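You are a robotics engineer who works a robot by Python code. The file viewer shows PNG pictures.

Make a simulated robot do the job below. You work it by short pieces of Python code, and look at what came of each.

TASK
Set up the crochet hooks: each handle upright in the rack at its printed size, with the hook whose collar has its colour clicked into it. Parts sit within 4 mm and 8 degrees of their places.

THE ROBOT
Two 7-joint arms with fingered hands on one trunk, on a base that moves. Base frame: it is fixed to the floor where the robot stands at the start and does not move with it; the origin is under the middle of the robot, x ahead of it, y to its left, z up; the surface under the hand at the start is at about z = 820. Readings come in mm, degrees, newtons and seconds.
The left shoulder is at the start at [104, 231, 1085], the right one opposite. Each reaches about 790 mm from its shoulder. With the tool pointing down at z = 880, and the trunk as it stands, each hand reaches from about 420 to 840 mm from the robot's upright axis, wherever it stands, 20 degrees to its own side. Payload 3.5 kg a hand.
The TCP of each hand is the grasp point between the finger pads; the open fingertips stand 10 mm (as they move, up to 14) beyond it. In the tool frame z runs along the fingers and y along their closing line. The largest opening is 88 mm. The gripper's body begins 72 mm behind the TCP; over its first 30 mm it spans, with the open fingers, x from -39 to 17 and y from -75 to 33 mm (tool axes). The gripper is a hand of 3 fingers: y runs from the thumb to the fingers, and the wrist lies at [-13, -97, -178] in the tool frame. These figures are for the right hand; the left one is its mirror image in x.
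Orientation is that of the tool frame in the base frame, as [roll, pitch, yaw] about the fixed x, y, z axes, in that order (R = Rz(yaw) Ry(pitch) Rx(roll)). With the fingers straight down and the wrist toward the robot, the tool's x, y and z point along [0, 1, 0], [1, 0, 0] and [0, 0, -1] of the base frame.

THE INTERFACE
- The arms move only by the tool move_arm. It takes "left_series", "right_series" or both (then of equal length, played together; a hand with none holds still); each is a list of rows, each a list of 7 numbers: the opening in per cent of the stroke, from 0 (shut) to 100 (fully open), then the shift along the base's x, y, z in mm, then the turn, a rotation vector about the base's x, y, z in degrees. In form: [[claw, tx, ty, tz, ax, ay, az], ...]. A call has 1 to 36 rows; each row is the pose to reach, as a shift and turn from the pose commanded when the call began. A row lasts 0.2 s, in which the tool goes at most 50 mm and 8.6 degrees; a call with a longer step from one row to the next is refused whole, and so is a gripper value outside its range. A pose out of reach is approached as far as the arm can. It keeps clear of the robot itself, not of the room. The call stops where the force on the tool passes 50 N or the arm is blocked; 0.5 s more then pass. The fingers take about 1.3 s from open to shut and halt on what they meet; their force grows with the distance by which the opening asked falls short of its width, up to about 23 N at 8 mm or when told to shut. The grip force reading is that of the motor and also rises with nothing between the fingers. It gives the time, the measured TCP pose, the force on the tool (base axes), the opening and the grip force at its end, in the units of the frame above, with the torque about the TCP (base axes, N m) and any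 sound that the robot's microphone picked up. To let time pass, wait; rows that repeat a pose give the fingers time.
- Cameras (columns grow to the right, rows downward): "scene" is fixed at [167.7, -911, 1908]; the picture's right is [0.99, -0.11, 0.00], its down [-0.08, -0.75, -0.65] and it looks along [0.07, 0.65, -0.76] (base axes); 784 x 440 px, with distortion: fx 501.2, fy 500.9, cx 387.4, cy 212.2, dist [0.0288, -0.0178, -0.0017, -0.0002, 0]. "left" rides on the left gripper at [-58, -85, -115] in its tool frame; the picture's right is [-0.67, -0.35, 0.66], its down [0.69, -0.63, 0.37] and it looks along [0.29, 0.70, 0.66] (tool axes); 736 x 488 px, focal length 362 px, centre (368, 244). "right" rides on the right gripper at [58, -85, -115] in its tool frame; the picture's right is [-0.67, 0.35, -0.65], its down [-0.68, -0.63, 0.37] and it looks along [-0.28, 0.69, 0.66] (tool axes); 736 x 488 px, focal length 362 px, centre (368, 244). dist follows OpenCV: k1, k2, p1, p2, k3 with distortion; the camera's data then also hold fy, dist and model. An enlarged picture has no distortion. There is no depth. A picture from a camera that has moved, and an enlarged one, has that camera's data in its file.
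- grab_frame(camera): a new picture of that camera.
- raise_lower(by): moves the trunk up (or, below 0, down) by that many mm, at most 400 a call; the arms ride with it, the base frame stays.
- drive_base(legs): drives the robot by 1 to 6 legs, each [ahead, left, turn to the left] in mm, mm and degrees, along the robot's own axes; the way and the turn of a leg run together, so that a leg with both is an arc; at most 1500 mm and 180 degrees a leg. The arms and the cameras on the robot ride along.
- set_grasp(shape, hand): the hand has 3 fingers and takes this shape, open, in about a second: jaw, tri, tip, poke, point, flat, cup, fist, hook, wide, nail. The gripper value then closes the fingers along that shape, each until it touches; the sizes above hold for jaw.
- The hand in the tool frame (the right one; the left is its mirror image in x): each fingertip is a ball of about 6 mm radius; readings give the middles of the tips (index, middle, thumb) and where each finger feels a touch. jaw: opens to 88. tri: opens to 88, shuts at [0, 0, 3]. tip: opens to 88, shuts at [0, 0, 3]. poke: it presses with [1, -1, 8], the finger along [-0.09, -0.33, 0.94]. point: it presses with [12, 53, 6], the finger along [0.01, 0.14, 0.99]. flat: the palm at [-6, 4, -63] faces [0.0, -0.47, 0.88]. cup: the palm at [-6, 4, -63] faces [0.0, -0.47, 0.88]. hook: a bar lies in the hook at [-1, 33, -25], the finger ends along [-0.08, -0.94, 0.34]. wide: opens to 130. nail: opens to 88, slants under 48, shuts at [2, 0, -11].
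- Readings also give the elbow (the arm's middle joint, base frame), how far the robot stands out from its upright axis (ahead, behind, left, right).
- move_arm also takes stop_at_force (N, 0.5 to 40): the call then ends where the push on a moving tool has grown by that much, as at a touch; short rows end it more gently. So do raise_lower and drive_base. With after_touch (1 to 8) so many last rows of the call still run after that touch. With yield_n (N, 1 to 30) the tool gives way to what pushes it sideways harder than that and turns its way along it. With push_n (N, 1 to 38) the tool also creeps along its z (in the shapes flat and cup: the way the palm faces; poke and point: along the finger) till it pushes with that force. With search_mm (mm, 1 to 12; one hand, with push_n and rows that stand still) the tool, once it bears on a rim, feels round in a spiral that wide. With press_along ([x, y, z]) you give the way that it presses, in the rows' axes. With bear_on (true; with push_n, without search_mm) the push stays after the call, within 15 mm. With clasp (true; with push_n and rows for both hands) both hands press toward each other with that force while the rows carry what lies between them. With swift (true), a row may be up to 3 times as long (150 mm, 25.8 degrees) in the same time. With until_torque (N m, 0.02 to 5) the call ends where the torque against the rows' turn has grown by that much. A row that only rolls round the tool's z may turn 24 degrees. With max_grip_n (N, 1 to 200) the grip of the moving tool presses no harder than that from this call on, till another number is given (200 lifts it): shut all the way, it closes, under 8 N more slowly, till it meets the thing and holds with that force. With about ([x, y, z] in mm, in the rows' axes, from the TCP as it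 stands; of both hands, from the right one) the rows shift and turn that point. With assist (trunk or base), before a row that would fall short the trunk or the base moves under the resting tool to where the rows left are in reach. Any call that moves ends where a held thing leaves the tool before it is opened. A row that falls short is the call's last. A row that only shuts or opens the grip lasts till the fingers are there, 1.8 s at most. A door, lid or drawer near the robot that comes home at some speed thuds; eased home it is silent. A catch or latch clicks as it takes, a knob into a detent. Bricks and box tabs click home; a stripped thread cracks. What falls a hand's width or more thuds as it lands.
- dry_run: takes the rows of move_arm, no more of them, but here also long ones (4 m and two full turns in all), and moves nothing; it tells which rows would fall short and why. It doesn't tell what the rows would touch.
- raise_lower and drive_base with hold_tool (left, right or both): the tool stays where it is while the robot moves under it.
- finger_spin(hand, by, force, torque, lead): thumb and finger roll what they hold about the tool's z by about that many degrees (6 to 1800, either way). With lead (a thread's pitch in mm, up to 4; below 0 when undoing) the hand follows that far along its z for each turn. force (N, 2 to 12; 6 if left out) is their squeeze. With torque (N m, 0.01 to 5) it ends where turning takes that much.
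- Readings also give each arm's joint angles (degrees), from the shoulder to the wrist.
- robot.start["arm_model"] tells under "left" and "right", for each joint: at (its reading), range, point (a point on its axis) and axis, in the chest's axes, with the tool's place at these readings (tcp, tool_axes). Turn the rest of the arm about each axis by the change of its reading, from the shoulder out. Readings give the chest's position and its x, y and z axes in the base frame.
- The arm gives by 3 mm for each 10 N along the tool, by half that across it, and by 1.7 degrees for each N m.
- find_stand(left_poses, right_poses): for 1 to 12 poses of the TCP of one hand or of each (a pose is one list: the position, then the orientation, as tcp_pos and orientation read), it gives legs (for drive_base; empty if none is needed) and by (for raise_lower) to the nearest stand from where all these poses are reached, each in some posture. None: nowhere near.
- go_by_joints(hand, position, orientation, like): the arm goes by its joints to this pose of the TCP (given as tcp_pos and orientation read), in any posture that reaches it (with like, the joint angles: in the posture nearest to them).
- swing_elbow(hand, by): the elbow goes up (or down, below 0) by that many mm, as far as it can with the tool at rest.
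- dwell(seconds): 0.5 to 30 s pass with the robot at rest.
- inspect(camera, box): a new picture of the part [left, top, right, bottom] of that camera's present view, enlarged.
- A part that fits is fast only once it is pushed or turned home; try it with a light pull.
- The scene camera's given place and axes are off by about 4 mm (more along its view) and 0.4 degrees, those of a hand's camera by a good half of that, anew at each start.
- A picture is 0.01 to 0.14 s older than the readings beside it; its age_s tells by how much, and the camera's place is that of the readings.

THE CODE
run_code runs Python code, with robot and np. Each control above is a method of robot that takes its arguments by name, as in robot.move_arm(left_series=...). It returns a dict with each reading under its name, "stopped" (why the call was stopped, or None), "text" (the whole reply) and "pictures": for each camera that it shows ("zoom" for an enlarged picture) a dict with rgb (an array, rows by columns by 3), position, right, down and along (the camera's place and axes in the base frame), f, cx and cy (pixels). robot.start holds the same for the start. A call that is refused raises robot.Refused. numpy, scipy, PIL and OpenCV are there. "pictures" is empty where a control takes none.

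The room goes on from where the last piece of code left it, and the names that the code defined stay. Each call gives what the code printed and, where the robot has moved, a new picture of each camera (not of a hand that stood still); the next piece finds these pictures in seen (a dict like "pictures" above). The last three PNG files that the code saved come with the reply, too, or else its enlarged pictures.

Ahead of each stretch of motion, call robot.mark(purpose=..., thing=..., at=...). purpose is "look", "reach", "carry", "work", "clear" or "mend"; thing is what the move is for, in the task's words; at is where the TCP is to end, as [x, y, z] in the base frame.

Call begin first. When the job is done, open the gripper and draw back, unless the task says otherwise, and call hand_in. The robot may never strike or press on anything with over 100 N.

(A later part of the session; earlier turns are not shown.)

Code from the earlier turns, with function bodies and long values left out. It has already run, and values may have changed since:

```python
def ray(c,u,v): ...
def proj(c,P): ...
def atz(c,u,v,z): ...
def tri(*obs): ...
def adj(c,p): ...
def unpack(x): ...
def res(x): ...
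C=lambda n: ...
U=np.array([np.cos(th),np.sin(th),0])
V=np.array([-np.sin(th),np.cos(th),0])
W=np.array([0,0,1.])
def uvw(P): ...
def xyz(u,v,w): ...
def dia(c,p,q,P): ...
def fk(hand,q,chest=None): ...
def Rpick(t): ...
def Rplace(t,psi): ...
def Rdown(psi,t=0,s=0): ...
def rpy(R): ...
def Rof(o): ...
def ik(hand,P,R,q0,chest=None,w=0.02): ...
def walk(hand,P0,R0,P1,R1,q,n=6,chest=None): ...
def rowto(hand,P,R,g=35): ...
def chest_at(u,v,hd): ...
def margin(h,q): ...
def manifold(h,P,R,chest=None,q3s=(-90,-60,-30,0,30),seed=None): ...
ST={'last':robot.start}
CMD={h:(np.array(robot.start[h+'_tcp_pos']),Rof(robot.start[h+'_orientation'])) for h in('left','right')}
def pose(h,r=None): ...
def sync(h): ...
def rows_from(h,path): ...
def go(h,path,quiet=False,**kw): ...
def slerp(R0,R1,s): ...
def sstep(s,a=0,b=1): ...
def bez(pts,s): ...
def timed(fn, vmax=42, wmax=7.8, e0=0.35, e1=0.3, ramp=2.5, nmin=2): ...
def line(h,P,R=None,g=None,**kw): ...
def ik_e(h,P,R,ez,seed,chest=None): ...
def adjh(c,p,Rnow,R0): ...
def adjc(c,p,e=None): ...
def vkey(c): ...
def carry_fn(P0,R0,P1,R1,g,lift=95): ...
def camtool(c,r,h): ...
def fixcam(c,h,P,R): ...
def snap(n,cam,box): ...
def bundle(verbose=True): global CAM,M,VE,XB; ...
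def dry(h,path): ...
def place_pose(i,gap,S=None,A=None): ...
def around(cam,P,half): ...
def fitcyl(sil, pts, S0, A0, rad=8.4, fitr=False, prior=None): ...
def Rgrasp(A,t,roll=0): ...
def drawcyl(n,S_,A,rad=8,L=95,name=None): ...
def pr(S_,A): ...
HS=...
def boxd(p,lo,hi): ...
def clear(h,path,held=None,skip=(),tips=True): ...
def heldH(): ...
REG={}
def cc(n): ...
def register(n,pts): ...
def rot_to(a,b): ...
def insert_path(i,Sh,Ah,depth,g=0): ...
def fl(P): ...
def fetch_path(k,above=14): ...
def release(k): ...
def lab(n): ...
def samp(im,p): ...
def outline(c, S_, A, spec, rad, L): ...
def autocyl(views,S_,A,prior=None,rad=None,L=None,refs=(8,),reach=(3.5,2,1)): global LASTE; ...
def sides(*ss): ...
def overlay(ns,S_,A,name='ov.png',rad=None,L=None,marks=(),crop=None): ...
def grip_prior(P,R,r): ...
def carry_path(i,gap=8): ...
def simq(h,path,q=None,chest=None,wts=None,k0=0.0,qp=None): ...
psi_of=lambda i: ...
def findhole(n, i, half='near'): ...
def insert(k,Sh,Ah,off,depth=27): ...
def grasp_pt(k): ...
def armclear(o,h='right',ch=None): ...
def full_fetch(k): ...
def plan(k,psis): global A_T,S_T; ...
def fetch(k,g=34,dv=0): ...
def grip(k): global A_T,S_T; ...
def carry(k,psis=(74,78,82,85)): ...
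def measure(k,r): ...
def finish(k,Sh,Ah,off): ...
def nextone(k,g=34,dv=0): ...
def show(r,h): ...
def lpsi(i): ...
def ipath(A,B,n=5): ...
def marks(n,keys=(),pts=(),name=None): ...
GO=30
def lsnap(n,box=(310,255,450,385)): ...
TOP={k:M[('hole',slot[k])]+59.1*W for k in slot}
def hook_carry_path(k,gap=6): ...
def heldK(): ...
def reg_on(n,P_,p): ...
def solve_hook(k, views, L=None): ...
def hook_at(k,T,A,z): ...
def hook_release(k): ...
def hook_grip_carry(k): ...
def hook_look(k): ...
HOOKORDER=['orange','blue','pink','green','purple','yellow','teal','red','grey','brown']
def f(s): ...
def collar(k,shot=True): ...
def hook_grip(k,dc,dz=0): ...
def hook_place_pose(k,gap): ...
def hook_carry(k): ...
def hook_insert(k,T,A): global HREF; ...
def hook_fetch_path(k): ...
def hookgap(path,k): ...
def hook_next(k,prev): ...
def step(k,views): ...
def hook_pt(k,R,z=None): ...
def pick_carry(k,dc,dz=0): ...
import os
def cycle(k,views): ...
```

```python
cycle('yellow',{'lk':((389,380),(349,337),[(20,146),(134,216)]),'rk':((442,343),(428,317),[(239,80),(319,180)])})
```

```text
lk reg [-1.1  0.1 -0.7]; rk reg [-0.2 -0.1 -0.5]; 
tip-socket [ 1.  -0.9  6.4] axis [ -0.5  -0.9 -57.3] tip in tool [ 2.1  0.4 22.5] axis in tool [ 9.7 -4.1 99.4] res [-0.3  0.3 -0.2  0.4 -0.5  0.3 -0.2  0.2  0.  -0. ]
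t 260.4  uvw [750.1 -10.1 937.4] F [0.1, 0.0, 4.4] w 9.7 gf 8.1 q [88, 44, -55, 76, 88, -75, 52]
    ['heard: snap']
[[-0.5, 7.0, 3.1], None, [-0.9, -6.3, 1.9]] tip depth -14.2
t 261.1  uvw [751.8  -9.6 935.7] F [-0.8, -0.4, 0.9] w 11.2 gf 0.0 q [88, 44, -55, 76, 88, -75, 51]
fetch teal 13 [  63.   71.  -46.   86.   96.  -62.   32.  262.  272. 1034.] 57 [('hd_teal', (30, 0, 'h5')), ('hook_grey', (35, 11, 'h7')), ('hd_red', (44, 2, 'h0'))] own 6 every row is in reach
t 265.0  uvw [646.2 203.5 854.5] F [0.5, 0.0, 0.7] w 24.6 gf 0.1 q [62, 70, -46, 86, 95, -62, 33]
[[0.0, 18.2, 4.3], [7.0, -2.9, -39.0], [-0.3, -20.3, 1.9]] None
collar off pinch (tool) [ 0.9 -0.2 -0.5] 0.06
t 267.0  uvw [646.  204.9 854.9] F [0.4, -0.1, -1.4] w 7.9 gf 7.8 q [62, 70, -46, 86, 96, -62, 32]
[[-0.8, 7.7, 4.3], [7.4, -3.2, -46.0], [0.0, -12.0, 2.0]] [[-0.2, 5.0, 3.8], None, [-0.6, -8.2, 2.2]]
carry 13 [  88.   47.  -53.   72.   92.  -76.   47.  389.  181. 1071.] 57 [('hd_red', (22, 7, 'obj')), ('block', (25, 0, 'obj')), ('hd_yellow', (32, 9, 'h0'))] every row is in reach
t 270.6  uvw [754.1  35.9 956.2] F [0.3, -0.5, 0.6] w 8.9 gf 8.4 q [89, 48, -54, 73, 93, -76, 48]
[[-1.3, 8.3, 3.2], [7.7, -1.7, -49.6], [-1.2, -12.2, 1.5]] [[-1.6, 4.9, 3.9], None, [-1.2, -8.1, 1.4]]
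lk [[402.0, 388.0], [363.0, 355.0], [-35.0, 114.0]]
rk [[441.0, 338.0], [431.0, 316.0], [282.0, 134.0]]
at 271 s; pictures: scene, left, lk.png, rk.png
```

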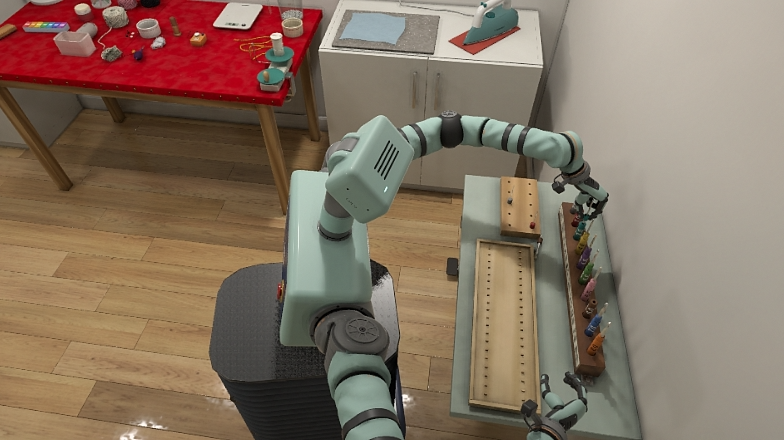

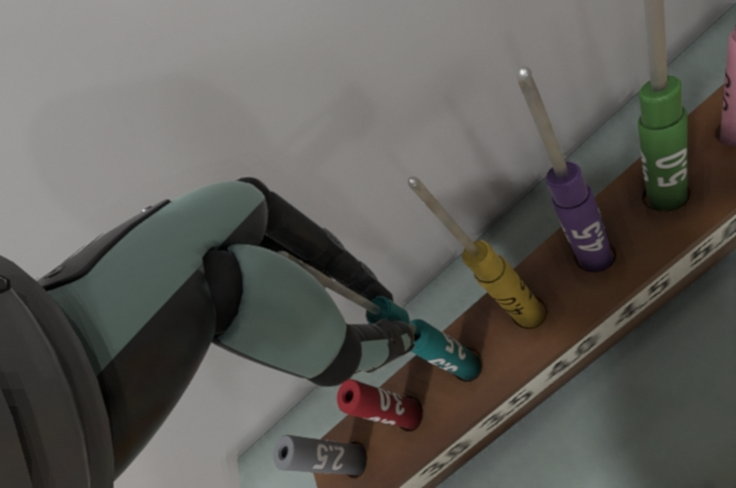

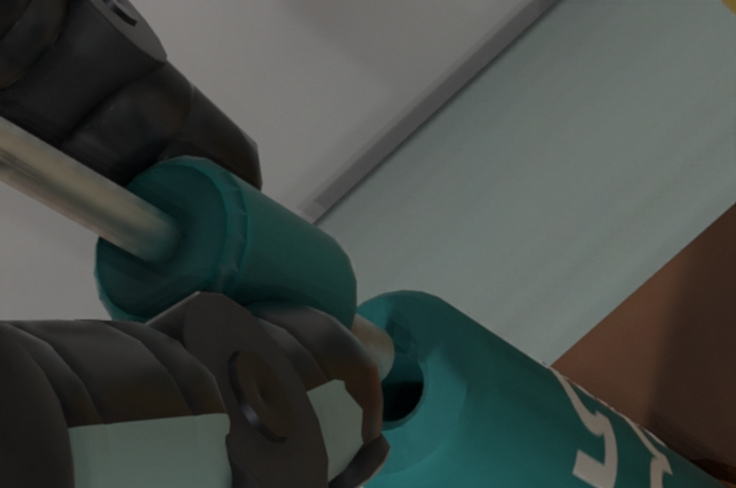

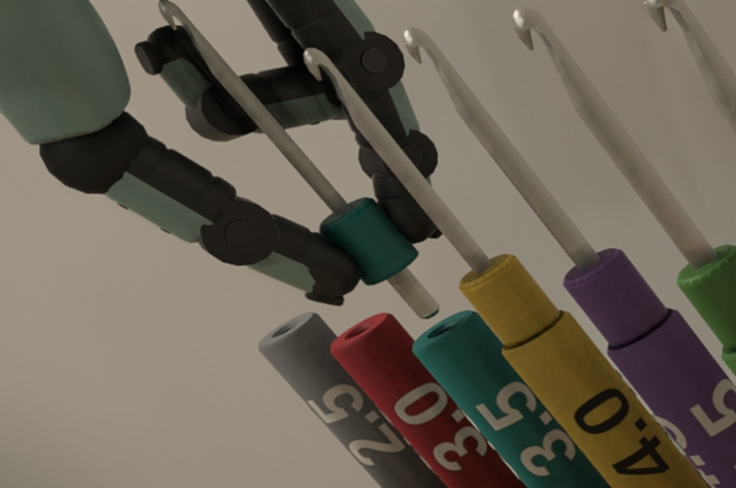

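```python
cycle('teal',{'lk':((389,385),(369,352),[(20,160),(156,237)]),'rk':((441,330),(429,311),[(232,80),(324,190)])})
```

```text
lk reg [-0.6 -0.6 -0.6]; rk reg [-1.1  0.  -1.3]; 
tip-socket [ 0.1 -1.5  5.3] axis [  0.2  -1.4 -57.3] tip in tool [ 1.1 -0.7 23.3] axis in tool [ 9.2 -2.8 99.5] res [ 0.1  0.1  0.1  0.2 -0.3 -0.3  0.2 -0.1  0.3 -0.5]
t 272.6  uvw [752.4  38.2 938. ] F [0.1, 0.1, 6.4] w 9.4 gf 7.6 q [88, 48, -55, 73, 90, -74, 48]
    ['heard: snap']
[[-0.9, 4.9, 3.4], None, [-1.2, -9.0, 2.6]] tip depth -14.8
t 274.0  uvw [751.8  36.5 936.9] F [-0.2, 0.6, -0.5] w 24.6 gf 0.0 q [88, 48, -55, 74, 90, -74, 48]
fetch red 11 [  70.   65.  -55.  101.   81.  -67.   62.  299.  256. 1034.] 42 [('hd_red', (32, 0, 'h5')), ('hook_grey', (35, 9, 'h10')), ('rack', (39, 9, 'h2'))] own 7 every row is in reach
t 276.6  uvw [645.4  77.5 853.5] F [-0.5, 0.0, 0.5] w 25.4 gf 0.1 q [69, 65, -54, 101, 81, -68, 62]
[[-0.1, 18.6, 4.2], [7.1, -3.8, -40.5], [-0.3, -19.2, 1.6]] [[-1.4, 21.7, 11.1], None, None]
collar off pinch (tool) [ 0.1  0.  -0.9] 0.12
t 278.8  uvw [645.2  77.4 853.6] F [-0.8, 0.9, 0.4] w 13.2 gf 8.0 q [69, 65, -54, 102, 81, -68, 62]
[[-0.8, 9.9, 3.1], [7.5, -2.7, -46.7], [0.2, -9.6, 1.7]] [[-0.7, 6.7, 3.1], None, [0.5, -5.5, 2.0]]
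carry 11 [  87.   50.  -52.   70.   94.  -75.   43.  378.  196. 1071.] 42 [('block', (25, 0, 'obj')), ('hd_teal', (32, 7, 'h0')), ('hd_grey', (34, 6, 'obj'))] every row is in reach
t 281.5  uvw [753.4  81.7 957. ] F [0.0, 0.1, -0.5] w 12.2 gf 7.8 q [87, 51, -52, 70, 94, -76, 44]
[[-0.8, 9.9, 3.1], [7.1, -1.0, -48.5], [0.2, -9.6, 1.7]] [[0.0, 7.3, 2.9], None, [0.1, -6.2, 1.8]]
lk [[405.0, 390.0], [366.0, 359.0], [-32.0, 118.0]]
rk [[440.0, 335.0], [428.0, 315.0], [282.0, 143.0]]
at 281 s; pictures: scene, left, lk.png, rk.png
```

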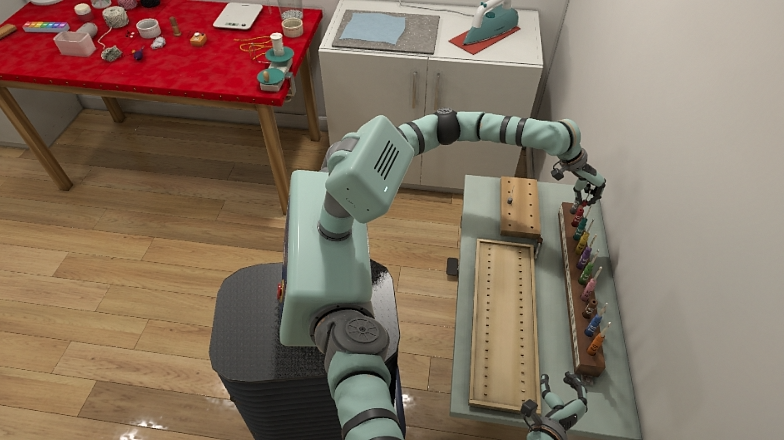

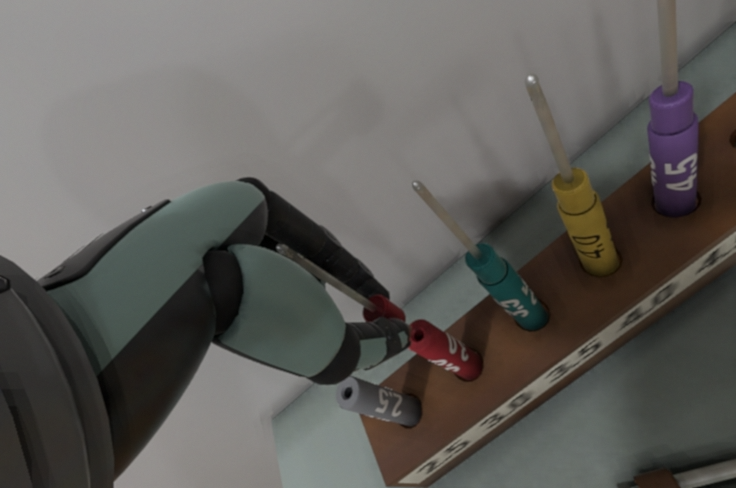

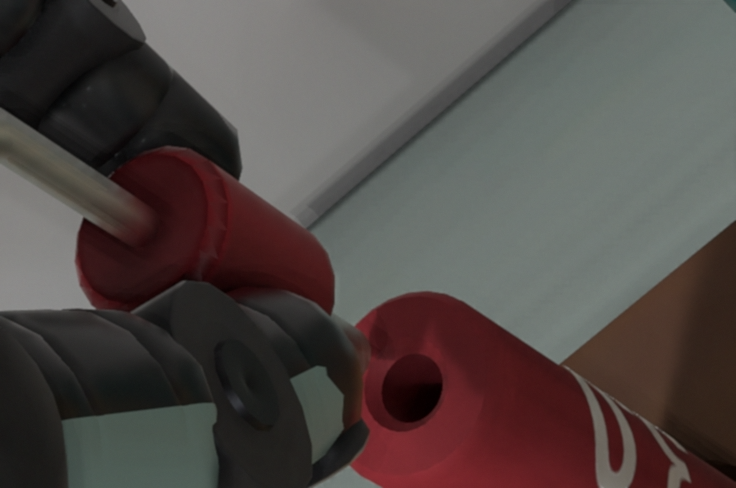

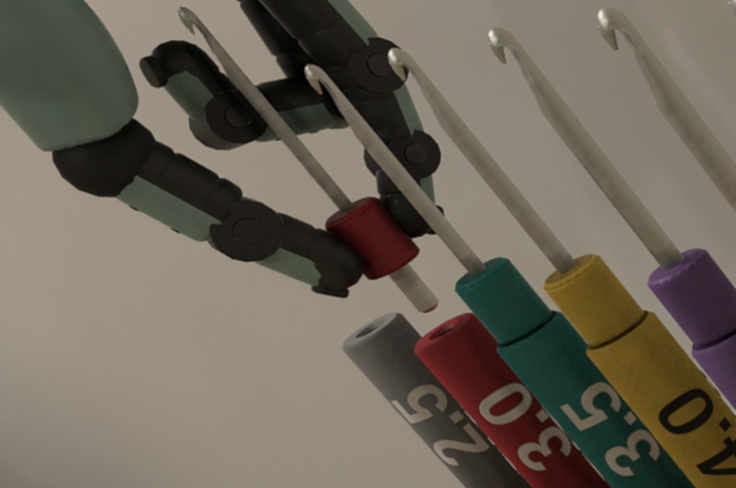

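```python
cycle('red',{'lk':((408,386),(345,353),[(20,147),(138,225)]),'rk':((441,333),(427,306),[(249,90),(331,190)])})
```

```text
lk reg [-0.1  0.4  0. ]; rk reg [-0.6  0.1 -0.2]; 
tip-socket [1.8 1.2 6.6] axis [ -1.1   0.5 -57.3] tip in tool [ 3.7  1.2 22.1] axis in tool [12.3 -5.3 99.1] res [ 0.2  0.   0.2  0.3 -0.5 -0.4  0.2 -0.2  0.  -0. ]
t 283.6  uvw [749.3  81.8 938. ] F [-0.1, 0.7, 6.6] w 12.2 gf 8.2 q [84, 51, -51, 73, 92, -72, 44]
    ['heard: snap']
[[-0.5, 6.6, 3.3], None, [0.1, -6.3, 2.0]] tip depth -13.4
t 284.3  uvw [750.4  80.4 935.6] F [1.2, -0.3, 0.1] w 16.8 gf 0.0 q [84, 51, -51, 73, 92, -72, 44]
fetch grey 12 [  57.   80.  -47.  107.   88.  -58.   48.  217.  291. 1054.] 36 [('hd_grey', (34, 0, 'h5')), ('hd_teal', (45, 0, 'h0')), ('wall', (63, 0, 'h2'))] own 5 every row is in reach
t 287.8  uvw [585.9 160.9 854.3] F [-0.4, -0.2, 0.4] w 27.3 gf 0.3 q [57, 80, -47, 107, 88, -58, 48]
[[0.3, 19.0, 3.1], [6.6, -2.9, -40.0], [0.6, -20.3, 3.3]] None
collar off pinch (tool) [ 0.3  1.2 -0.5] 0.05
t 290.0  uvw [587.6 161.8 854.5] F [-0.8, -0.1, -0.6] w 10.4 gf 8.1 q [57, 80, -47, 106, 88, -58, 47]
[[-0.4, 9.3, 2.7], [7.5, -2.5, -47.1], [0.2, -12.0, 1.6]] [[-1.3, 4.6, 2.7], None, [0.1, -6.7, 2.1]]
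carry 13 [  86.   53.  -50.   66.   96.  -75.   38.  369.  204. 1071.] 37 [('block', (25, 0, 'obj')), ('hd_red', (32, 9, 'h5')), ('wall', (59, 9, 'h2'))] every row is in reach
t 293.0  uvw [753.3 126.8 957. ] F [0.3, -0.8, -0.8] w 10.7 gf 7.9 q [86, 52, -50, 66, 96, -75, 39]
[[-0.4, 9.3, 2.7], [6.7, -1.8, -49.2], [-0.7, -11.3, 1.6]] [[-0.7, 6.5, 2.8], None, [-0.8, -7.8, 2.6]]
lk [[399.0, 394.0], [364.0, 359.0], [-34.0, 118.0]]
rk [[433.0, 329.0], [422.0, 309.0], [281.0, 147.0]]
at 293 s; pictures: scene, left, lk.png, rk.png
```

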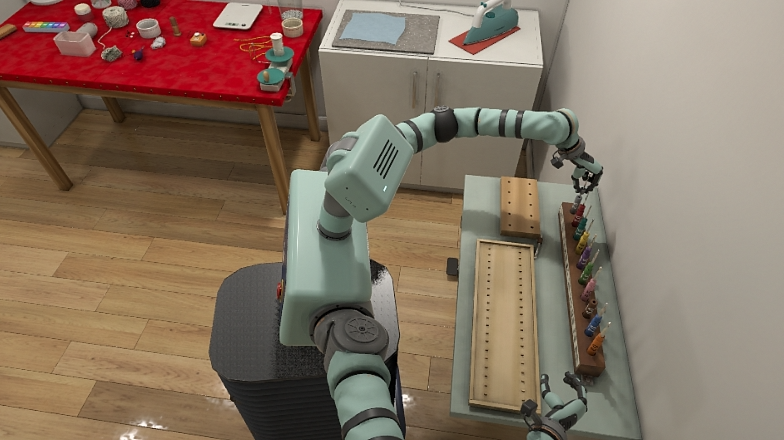

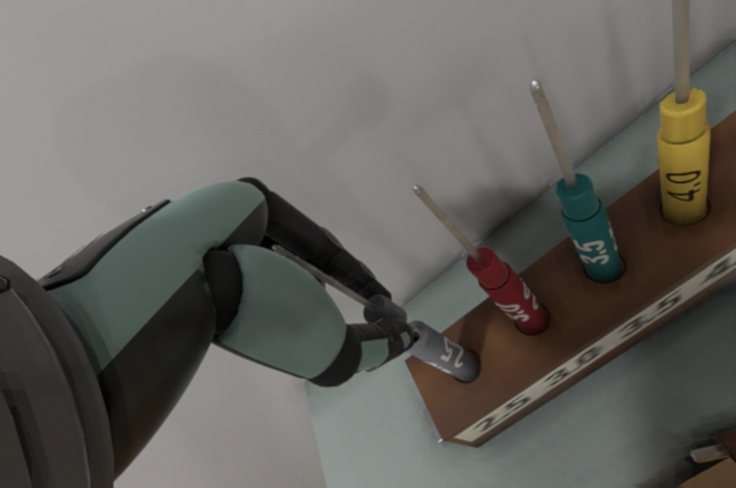

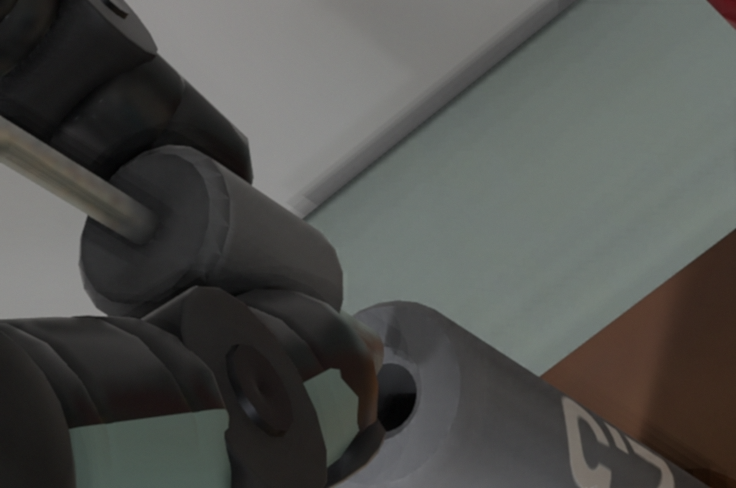

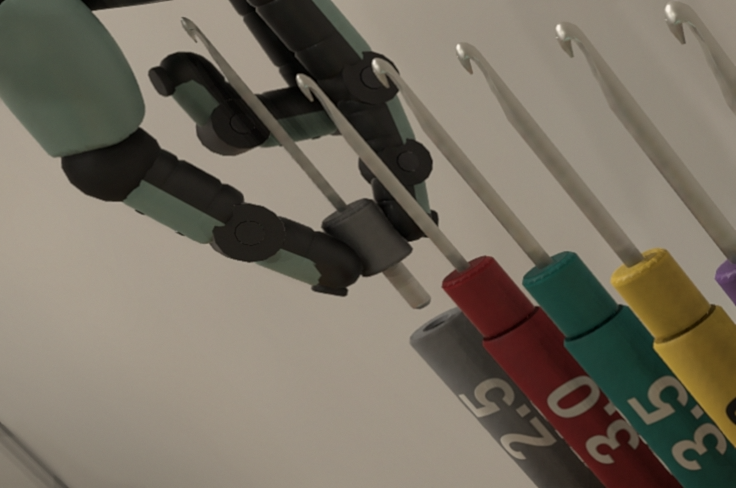

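```python
cycle('grey',{'lk':((382,395),(358,353),[(20,152),(139,226)]),'rk':((435,324),(421,303),[(244,90),(327,190)])})
for n in('s12','r34'): REG.pop(n,None)
Cb=xyz(669,44,828)
snap('s12','scene',around('scene',Cb-15*V,65));snap('r34','right',around('right',Cb-10*V,61))
for n in('s12','r34'): marks(n,[('free',0),('free',6),('free',1),('free',2)]);print(n,np.round(proj(cc(n),[M[('free',0)],M[('free',6)]])).tolist())
```

```text
lk reg [-0.5 -1.1 -0.6]; rk reg [-1.2  0.2 -0.6]; 
tip-socket [ 0.3 -1.9  6.4] axis [ -1.9  -1.  -57.3] tip in tool [ 1.  -0.3 22.6] axis in tool [ 9.5 -6.6 99.3] res [-0.   0.2  0.   0.3 -0.5 -0.   0.  -0.   0.  -0. ]
t 295.0  uvw [751.7 128.5 937.7] F [0.0, 1.2, 5.2] w 10.7 gf 8.0 q [82, 53, -49, 69, 91, -71, 39]
    ['heard: snap']
[[-0.5, 5.6, 3.0], None, [-1.2, -6.5, 1.7]] tip depth -13.9
t 296.3  uvw [751.6 128.8 936.2] F [-0.1, -0.3, 0.0] w 26.4 gf 0.1 q [82, 54, -49, 70, 91, -71, 39]
s12 [[396.0, 155.0], [353.0, 225.0]]
r34 [[278.0, 195.0], [300.0, 310.0]]
at 296 s; pictures: scene, left, s12.png, r34.png
```

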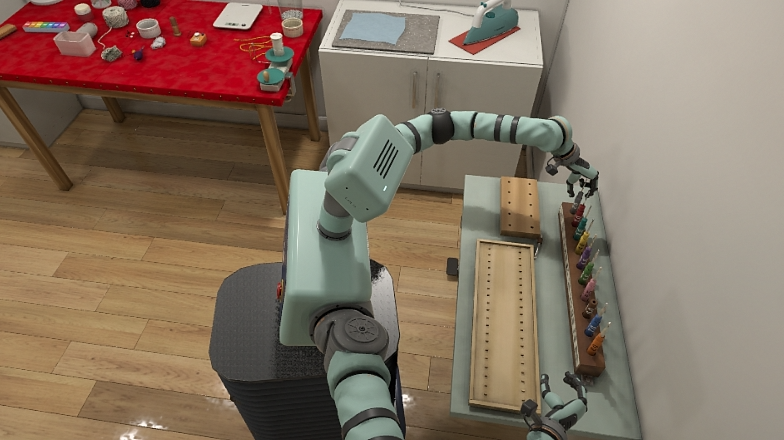

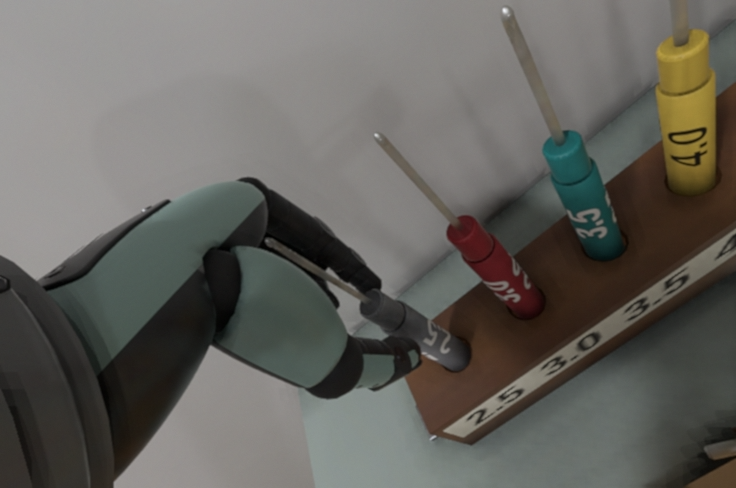

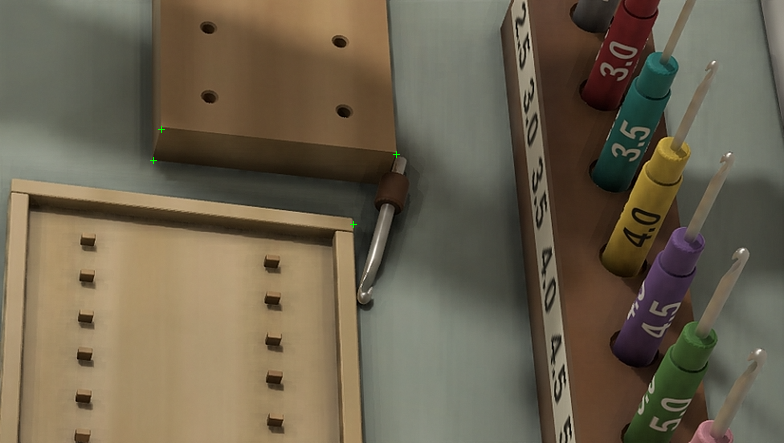

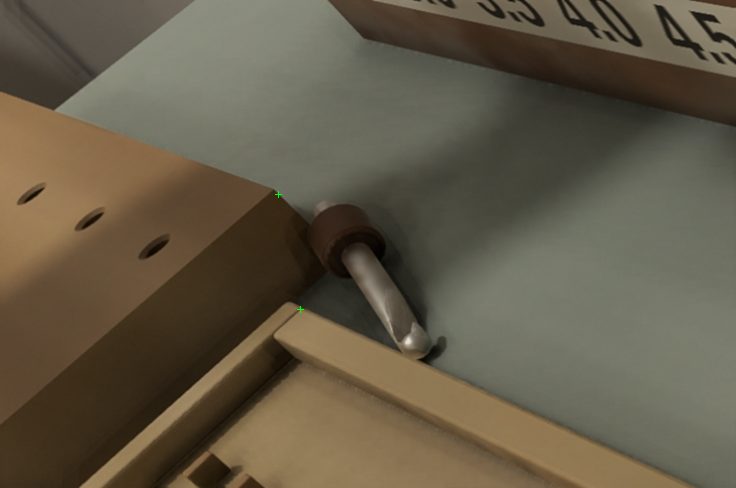

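```python
TAB=819.8;s_=cc('s12')
Bt,Bc,Bf,Bh=atz(s_,401,158,TAB+7.3),atz(s_,392,191,TAB+6.6),atz(s_,389,204,TAB+6.3),atz(s_,364,296,TAB+3.8)
print([uvw(p) for p in(Bt,Bc,Bf,Bh)],uvw(atz(cc('r34'),346,238,TAB+6.6)),uvw(atz(cc('r34'),415,343,TAB+3.8)))
Ab=Bt-Bh;Ab/=np.linalg.norm(Ab);hd=np.degrees(np.arctan2(Ab@V,Ab@U));print('heading',hd)
Gb=Bf-9*Ab;Rb=Rdown(hd-90)
def Rside(psi,t=0):
    p=np.radians(psi);t=np.radians(t);h=np.cos(p)*U+np.sin(p)*V;z=np.cos(t)*h-np.sin(t)*W;x=-np.cos(t)*W-np.sin(t)*h;return np.stack([x,np.cross(z,x),z],1)
P0,R0=CMD['left'];x=R0[:,0].copy();x[2]=0;Pa=np.r_[Gb[:2],905]
pA=timed(lambda s:(bez([P0,P0+35*W+20*x,P0+45*W+60*x-30*U,Pa+60*W+40*V,Pa],s),slerp(R0,Rb,sstep(s,.25,.95)),GO),vmax=40,e0=.25)
print(len(pA),clear('left',pA,skip=('hd_grey',))[:3],hookgap([CMD['left']+(0,)]+pA[:8],'grey'))
oA=simq('left',pA+[(Gb,Rb,0)]);print(np.round(oA[-1]))
for psi in(5,-5,-15):
    R1=Rside(psi);P1=TOP['brown']+45*W+8*R1[:,2];Pl=Gb+30*W
    pc=timed(lambda s:(bez([Pl,Pl+110*W-20*U,P1-110*U+25*W,P1-35*U+5*W,P1],s),slerp(Rb,R1,sstep(s,.03,.8)),0))
    oc=simq('left',pc+[(P1-20*W,R1,0)],oA[-1][:7])
    print(psi,len(pc),np.round(oc[-1]),'margin',round(min(margin('left',q[:7]) for q in oc)),'step',np.abs(np.diff(oc[:,:7],axis=0)).max().round(),'arm',armclear(oc,'left'),clear('left',pc+[(P1-20*W,R1,0)],skip=('hd_brown',))[:3],dry('left',pA[::2]+[(Gb,Rb,0)]+pc[::2]+[(P1-20*W,R1,0)]))
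```

```text
[array([674.7,  67.7, 827.1]), array([669.8,  48.5, 826.4]), array([668.2,  41.1, 826.1]), array([655.4,  -9.9, 823.6])] [671.1  51.  826.4] [656.3  -8.7 823.6]
heading 76.0748704654716
8 [('hd_red', (19, 3, 'h2')), ('hd_teal', (33, 5, 'h2')), ('hd_yellow', (45, 7, 'h4'))] -1
[  70.   54.  -55.   95.   77.  -68.   48.  333.  222. 1004.]
5 21 [  72.  -15.  -41.   52.  -24. -109.  207.  389. -103.  925.] margin -35 step 13.0 arm 42 [('hd_blue', (6, 20, 'h6')), ('hd_pink', (7, 21, 'h2')), ('block', (25, 0, 'h5'))] left hand would fall short: row 15, 16, 17 (row 15: the arm would meet the robot's body; short by 26.0 mm and 10.0 degrees; another posture of the arm reaches the last pose; with assist the robot looks for a place from which the rows are in reach)
-5 21 [  66.   -9.  -44.   66.  -24. -100.  198.  383.  -66.  900.] margin -26 step 11.0 arm 31 [('hd_pink', (0, 20, 'h2')), ('hd_blue', (10, 21, 'h6')), ('block', (24, 0, 'h5'))] left hand would fall short: row 15, 16, 17 (row 15: the arm would meet the robot's body; short by 11.0 mm and 4.0 degrees; another posture of the arm reaches the last pose; with assist the robot looks for a place from which the rows are in reach)
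-15 20 [ 62.  -3. -45.  75. -25. -88. 189. 375. -35. 882.] margin -17 step 10.0 arm 26 [('hd_pink', (-6, 19, 'h2')), ('hd_blue', (14, 20, 'h6')), ('block', (24, 0, 'h5'))] left hand would fall short: row 16 (row 16: the arm would meet the robot's body; short by 12.0 mm and 0.0 degrees; another posture of the arm reaches the last pose; with assist the robot looks for a place from which the rows are in reach)
at 296 s; pictures: scene
```

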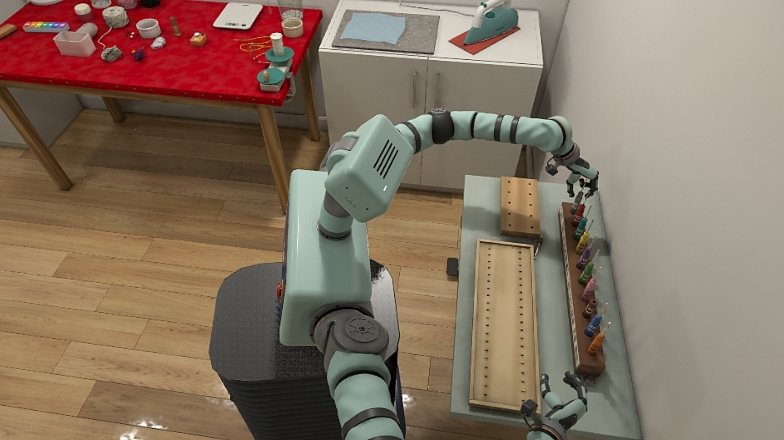

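```python
rr_=ST['last'];chn=(np.array(rr_['chest position']),np.array(rr_['chest axes']))
with np.printoptions(precision=0):
  for dv,du in((0,0),(-120,0),(-220,0)):
    ch=(chn[0]+dv*V+du*U,chn[1])
    for t in(0,20):
        R1=Rside(0,t);P1=TOP['brown']+25*W+8*R1[:,2]
        for ez in(920,1000,1080,1160):
            q,c=ik_e('left',P1,R1,ez,np.array([70,0,-45,65,-20,-100,180.]),ch)
            print(dv,t,ez,q,round(c,1),'margin',round(margin('left',q)),uvw(fk('left',q,ch)[2][3]))
```

```text
0 0 920 [  71.   -9.  -48.   59.  -16. -109.  206.] 0.0 margin -34 [395. -74. 920.]
0 0 1000 [  91.    0.  -80.   60.   34. -127.  236.] 0.0 margin -64 [ 438.  -50. 1000.]
0 0 1080 [ 110.   -1. -109.   60.   69. -122.  254.] 0.0 margin -82 [ 445.  -80. 1080.]
0 0 1160 [ 132.  -18. -149.   59.  102.  -91.  256.] 3.8 margin -84 [ 403. -173. 1133.]
0 20 920 [  70.  -17.  -29.   63.  -17. -109.  180.] 0.0 margin -8 [ 384. -106.  920.]
0 20 1000 [  90.    1.  -66.   64.   41. -129.  215.] 0.0 margin -43 [ 438.  -46. 1000.]
0 20 1080 [ 107.    4.  -92.   64.   70. -123.  231.] 0.0 margin -59 [ 451.  -52. 1080.]
0 20 1160 [ 129.   -4. -125.   63.   96.  -97.  235.] 0.0 margin -63 [ 428. -115. 1160.]
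-120 0 920 [  69.   14.  -56.   80.    0. -112.  209.] 0.0 margin -37 [399. -71. 920.]
-120 0 1000 [  86.   22.  -80.   81.   31. -125.  234.] 0.0 margin -62 [ 432.  -54. 1000.]
-120 0 1080 [ 103.   21. -104.   81.   56. -125.  254.] 0.0 margin -82 [ 450.  -77. 1080.]
-120 0 1160 [ 124.    8. -135.   80.   78. -105.  268.] 0.0 margin -96 [ 445. -166. 1160.]
-120 20 920 [  69.   11.  -44.   83.   14. -118.  188.] 0.0 margin -16 [402. -88. 920.]
-120 20 1000 [  85.   22.  -67.   84.   43. -126.  214.] 0.0 margin -42 [ 431.  -51. 1000.]
-120 20 1080 [ 101.   26.  -90.   84.   62. -121.  229.] 0.0 margin -57 [ 446.  -55. 1080.]
-120 20 1160 [ 119.   21. -115.   84.   76. -105.  238.] 0.0 margin -66 [ 446. -100. 1160.]
-220 0 920 [  64.   28.  -52.   88.   -1. -102.  204.] 0.0 margin -32 [371. -98. 920.]
-220 0 1000 [  80.   37.  -76.   89.   22. -113.  227.] 0.0 margin -55 [ 400.  -77. 1000.]
-220 0 1080 [  98.   37. -102.   89.   42. -115.  248.] 0.0 margin -76 [ 424.  -96. 1080.]
-220 0 1160 [ 119.   26. -133.   88.   61. -105.  266.] 0.0 margin -94 [ 441. -170. 1160.]
-220 20 920 [  65.   25.  -41.   91.   16. -109.  182.] 0.0 margin -10 [ 378. -112.  920.]
-220 20 1000 [  79.   37.  -64.   91.   37. -114.  205.] 0.0 margin -33 [ 399.  -75. 1000.]
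-220 20 1080 [  96.   41.  -88.   92.   52. -111.  221.] 0.0 margin -49 [ 415.  -77. 1080.]
-220 20 1160 [ 115.   37. -115.   91.   63.  -99.  233.] 0.0 margin -61 [ 425. -117. 1160.]
at 296 s; pictures: none, as the robot has not moved
```

```python
wrap=lambda q:(q+180)%360-180
R1=Rside(0,0);P1=TOP['brown']+45*W+8*R1[:,2];Pl=Gb+30*W
pc=timed(lambda s:(bez([Pl,Pl+110*W-20*U,P1-110*U+25*W,P1-35*U+5*W,P1],s),slerp(Rb,R1,sstep(s,.03,.8)),0))
with np.printoptions(precision=0):
    for ez in(960,1020,1080,1140,1200):
        best=None
        for sd in([70,54,-55,95,-60,68,-100],[90,60,-90,95,-30,60,150],[70,54,-55,95,-100,68,180]):
            q,c=ik_e('left',Gb,Rb,ez,np.array(sd,float),chn)
            if c<1 and wrap(q)[5]>0: best=wrap(q);break
        if best is None: print(ez,'none');continue
        oc=simq('left',pc+[(P1-20*W,R1,0)],best)
        print(ez,'pick',best,round(margin('left',best)),'-> place',oc[-1],'margin',round(min(margin('left',q[:7]) for q in oc)))
    for ez in(920,1000,1080):
        q,c=ik_e('left',P1,R1,ez,np.array([80,0,-60,60,-120,110,100.]),chn);print('place',ez,wrap(q),round(c,1))
```

```text
960 pick [ 84. -32.  77.  95. 116. 104.  82.] -9 -> place [ 104.  -57.  100.   60.  189.  -47.  211.  306. -254. 1006.] margin -52
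1020 pick [  73.   56.  -61.   95. -137.   64. -166.] 6 -> place [  77.   -5.  -58.   60. -258.  117.  -42.  411.  -60.  942.] margin -102
1080 pick [  88.   60.  -83.   95. -127.   50. -154.] 18 -> place [  86.   -1.  -72.   60. -245.  124.  -38.  429.  -51.  976.] margin -90
1140 pick [ 105.   58. -107.   95. -119.   35. -141.] 31 -> place [  94.    1.  -84.   60. -231.  127.  -32.  441.  -51. 1011.] margin -69
1200 pick [ 122.   50. -134.   95. -116.   15. -118.] 13 -> place [ 101.    1.  -95.   60. -216.  127.  -23.  446.  -60. 1044.] margin -52
place 920 [ 71. -10. -44.  62.  92. 108. -47.] 0.0
place 1000 [ 90.   1. -75.  62. 120. 128. -39.] 0.0
place 1080 [139. -48. 157.  61. -57.  53.  24.] 0.0
at 296 s; pictures: none, as the robot has not moved
```

```python
HS0=HS.copy()
def jpath(q0,q1,n=16): return [(*fk('left',q0+(q1-q0)*s,chn)[:2],0) for s in np.linspace(0,1,n+1)]
with np.printoptions(precision=0):
  ql=simq('left',[(Gb+z*W-0.25*z*U,Rb,0) for z in(40,80,130)],oA[-1][:7])[-1][:7];print('lifted',ql)
  for psi,ez in((-5,950),(-5,1000),(-10,980)):
    R1=Rside(psi,0);P1=TOP['brown']+45*W+8*R1[:,2];Ppre=P1-45*R1[:,2]+10*W
    q1,c=ik_e('left',Ppre,R1,ez,np.array([80,0,-60,60,100,115,-45.]),chn);jp=jpath(ql,q1)
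    oc=simq('left',ipath((Ppre,R1),(P1,R1),3)+[(P1-20*W,R1,0)],q1)
    print(psi,ez,q1,round(c,1),'end',oc[-1],clear('left',jp,(np.array([0,0,-8.]),np.array([1,0,0.]),(-44,-20,18,35),5))[:3])
  for P,R,g in jp[::2]: print(uvw(P),uvw(R[:,2])*100,uvw(R[:,0])*100)
print(robot.find_stand(left_poses=[fl(np.r_[Ppre,rpy(R1)]),fl(np.r_[P1-20*W,rpy(R1)]),fl(np.r_[Gb,rpy(Rb)])])['text'])
R1=Rside(-3,0);P1=TOP['brown']+45*W+8*R1[:,2];Ppre=P1-45*R1[:,2]+10*W
print(robot.find_stand(left_poses=[fl(np.r_[Ppre,rpy(R1)]),fl(np.r_[P1-20*W,rpy(R1)]),fl(np.r_[Gb,rpy(Rb)])])['text'])
```

```text
lifted [ 81.  64. -52. 105.  95. -82.  56.]
-5 950 [ 78.   6. -65.  83. 101. 132. -56.] 0.0 end [ 79.   1. -65.  66. 111. 116. -39. 421. -34. 952.] [('hd_pink', (28, 16, 'h0')), ('hd_blue', (35, 16, 'h5')), ('hd_brown', (39, 16, 'obj'))]
-5 1000 [ 89.   9. -77.  83. 111. 141. -50.] 0.0 end [ 85.   3. -74.  66. 119. 120. -36. 433. -29. 978.] [('hd_pink', (28, 16, 'h0')), ('hd_blue', (35, 16, 'h5')), ('hd_brown', (39, 16, 'obj'))]
-10 980 [ 84.  12. -73.  88. 112. 131. -48.] 0.0 end [ 82.   6. -72.  72. 119. 114. -35. 429. -10. 968.] [('hd_pink', (25, 16, 'h0')), ('hd_blue', (38, 16, 'h5')), ('hd_brown', (39, 16, 'obj'))]
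[634.  32. 956.] [  -0.   -0. -100.] [24. 97.  0.]
[647. -81. 969.] [  6. -37. -93.] [ 47.  83. -30.]
[ 655. -169. 1011.] [ 10. -69. -72.] [ 62.  61. -50.]
[ 665. -222. 1064.] [ 18. -89. -41.] [ 69.  41. -59.]
[ 682. -240. 1109.] [ 30. -95.  -8.] [ 71.  28. -65.]
[ 704. -232. 1128.] [ 49. -85.  19.] [ 66.  22. -72.]
[ 725. -212. 1112.] [ 70. -64.  31.] [ 52.  18. -83.]
[ 733. -193. 1061.] [ 89. -39.  24.] [ 30.  11. -95.]
[ 716. -188.  984.] [ 98. -17.   0.] [  -0.   -0. -100.]
solution.py:74: UserWarning: Gimbal lock detected. Setting third angle to zero since it is not possible to uniquely determine all angles.
legs: []
by: -100.0
legs: []
by: -100.0
at 296 s; pictures: scene
```

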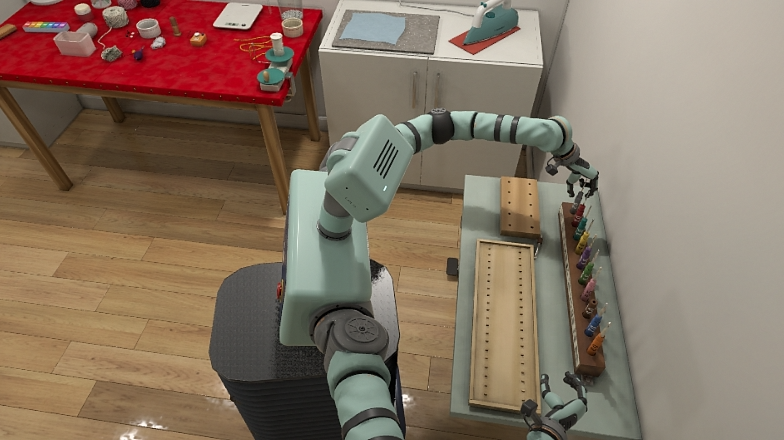

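```python
import warnings;warnings.filterwarnings('ignore')
for psi,t in((0,3),(-5,3),(-10,3),(-5,12),(-10,12)):
    R1=Rside(psi,t);P1=TOP['brown']+45*W+8*R1[:,2];Ppre=P1-40*R1[:,2]+10*W
    print(psi,t,[robot.find_stand(left_poses=[fl(np.r_[p,rpy(R1)])])['text'].replace('\n',' ') for p in(Ppre,P1,P1-20*W)])
print(robot.find_stand(left_poses=[fl(np.r_[Gb,rpy(Rb)])])['text'])
```

```text
0 3 ['legs: [] by: -100.0', 'legs: [[0.0, 0.0, -15.0]] by: 0.0', 'legs: [[75.0, -75.0, 0.0]] by: 0.0']
-5 3 ['legs: [] by: -100.0', 'legs: [] by: -100.0', 'legs: [] by: -100.0']
-10 3 ['legs: [] by: 0.0', 'legs: [] by: -100.0', 'legs: [] by: -100.0']
-5 12 ['legs: [] by: 0.0', 'legs: [] by: -100.0', 'legs: [] by: -100.0']
-10 12 ['legs: [] by: 0.0', 'legs: [] by: -100.0', 'legs: [] by: -100.0']
legs: []
by: 0.0
at 296 s; pictures: scene
```

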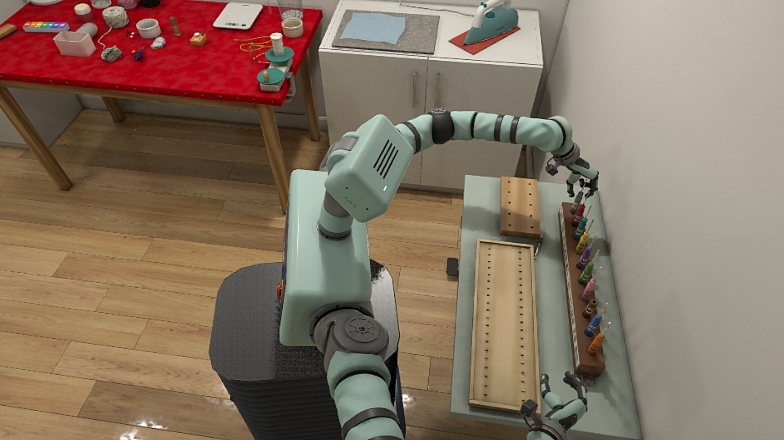

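```python
P0,R0=CMD['left'];x=R0[:,0].copy();x[2]=0;Pa=np.r_[Gb[:2],945]+190*V-8*U
pA=timed(lambda s:(bez([P0,P0+22*W+25*x,P0+30*W+85*x,Pa+15*W+25*U,Pa],s),slerp(R0,Rb,sstep(s,.3,.97)),GO),vmax=36,e0=.25)
cl=clear('left',pA,skip=('hd_grey',))[:3];hg=hookgap([CMD['left']+(0,)]+pA[:8],'grey');d=dry('left',pA);print(len(pA),cl,hg,d)
assert hg>3 and d=='every row is in reach'
robot.mark(purpose='clear',thing='grey hook',at=fl(Pa))
r=go('left',pA)
robot.mark(purpose='mend',thing='brown hook',at=fl(Gb))
r=robot.set_grasp(shape='nail',hand='left');ST['last']=r;print(r['left_fingertips'])
dd=-190*V
r=robot.drive_base(legs=[[float(dd[0]),float(dd[1]),0]]);ST['last']=r;sync('left');sync('right');show(r,'left');show(r,'right');print(r['robot x, y, heading'],r['stands out'])
```

```text
7 [('hd_red', (41, 0, 'h5')), ('wall', (61, 0, 'h2')), ('rack', (63, 0, 'h5'))] 6 every row is in reach
t 298.2  uvw [659.9 222.1 944.2] F [-0.2, 0.1, 0.3] w 26.8 gf 0.1 q [73, 70, -42, 78, 109, -77, 15]
[[-0.1, 48.9, 2.4], [6.7, -3.0, -39.6], [0.2, -48.9, 0.5]]
t 301.1  uvw [658.7  28.8 944.4] F [-1.0, 0.1, -0.7] w 87.7 gf 0.1 q [73, 70, -42, 78, 109, -77, 15]
t 301.1  uvw [ 647.8 -592.6  962.1] F [-0.3, 0.4, -0.2] w 28.0 gf 0.1 q [88, 108, -101, 120, 32, 24, 118]
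[-4.8, -464.4, -0.3] [701.0, 258.0, 532.0, 598.0]
at 301 s; pictures: scene, right, left
```

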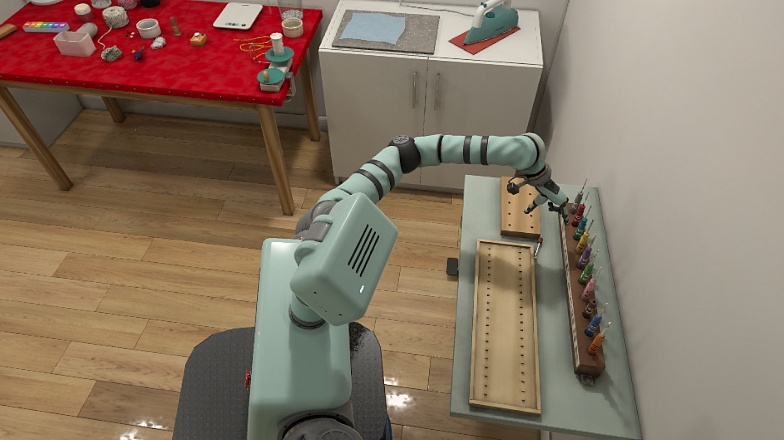

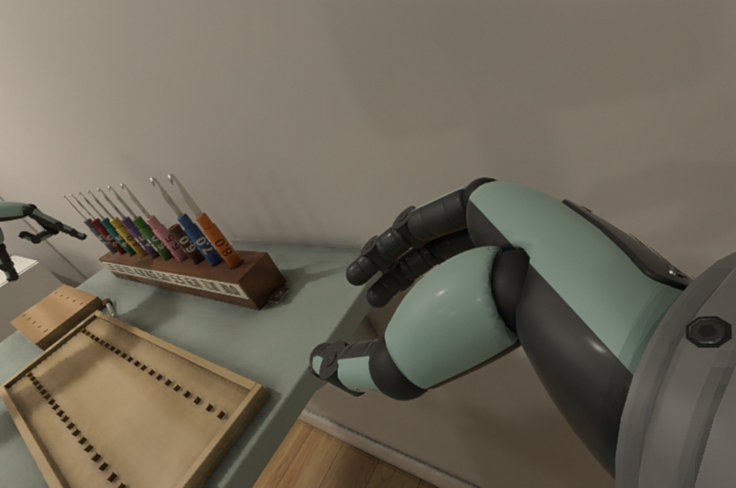

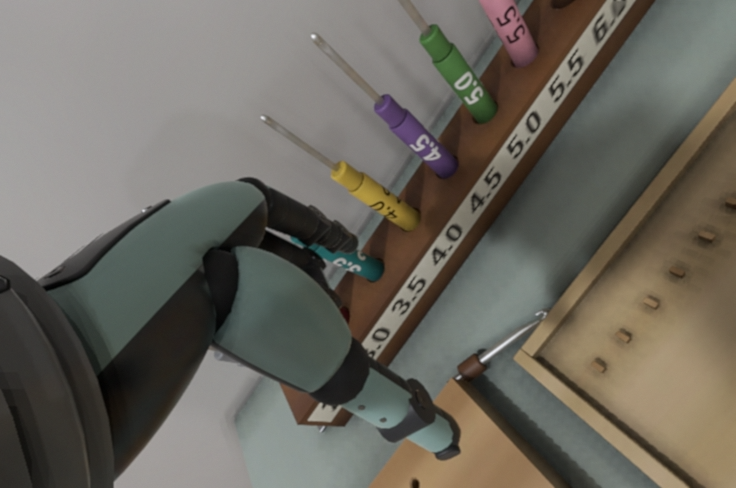

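```python
P,R=lsnap('l30',(440,290,570,390));print(proj(cc('l30'),[Bt,Bc,Bf,Bh,M[('free',0)],M[('free',6)]]))
marks('l30',[('free',0),('free',6)],[Bt,Bc,Bf,Bh])
P0,R0=CMD['left'];P1=np.r_[Gb[:2],842]+Rb@[2,0,0]
path=[(P0+(P1-P0)*s,slerp(R0,Rb,s),19) for s in(.08,.24,.45,.67,.85,.96,1)]
r=go('left',path);print(r['left_fingertips'],r.get('left_touch'))
P,R=lsnap('l31',(290,240,490,400));ft=P+np.array(r['left_fingertips'])@R.T;print([uvw(p) for p in ft],uvw(Gb))
marks('l31',[('free',0),('free',6)],[Bt,Bc,Bf,Bh,ft[0],ft[2]])
REG.pop('r35',None);snap('r35','right',around('right',Gb+20*W,61));marks('r35',[('free',0),('free',6)],[Bc,Bh,ft[0],ft[2]])
```

```text
[[ 81.2 472.9]
 [190.3 390.3]
 [232.6 356.2]
 [553.8 114.5]
 [102.1 426.7]
 [407.9 320.8]]
t 303.5  uvw [665.8  37.6 840.7] F [-0.3, 0.9, 0.2] w 16.3 gf 0.0 q [64, 64, -43, 73, 101, -65, 6]
[[-2.4, 14.5, -9.0], [6.7, -3.0, -39.6], [-2.0, -15.4, -11.4]] None
[array([679.6,  30.1, 850.3]), array([665. ,  43.3, 880.9]), array([650.7,  37.8, 852.8])] [666.   32.4 825.7]
at 304 s; pictures: scene, left, l30.png, l31.png, r35.png
```

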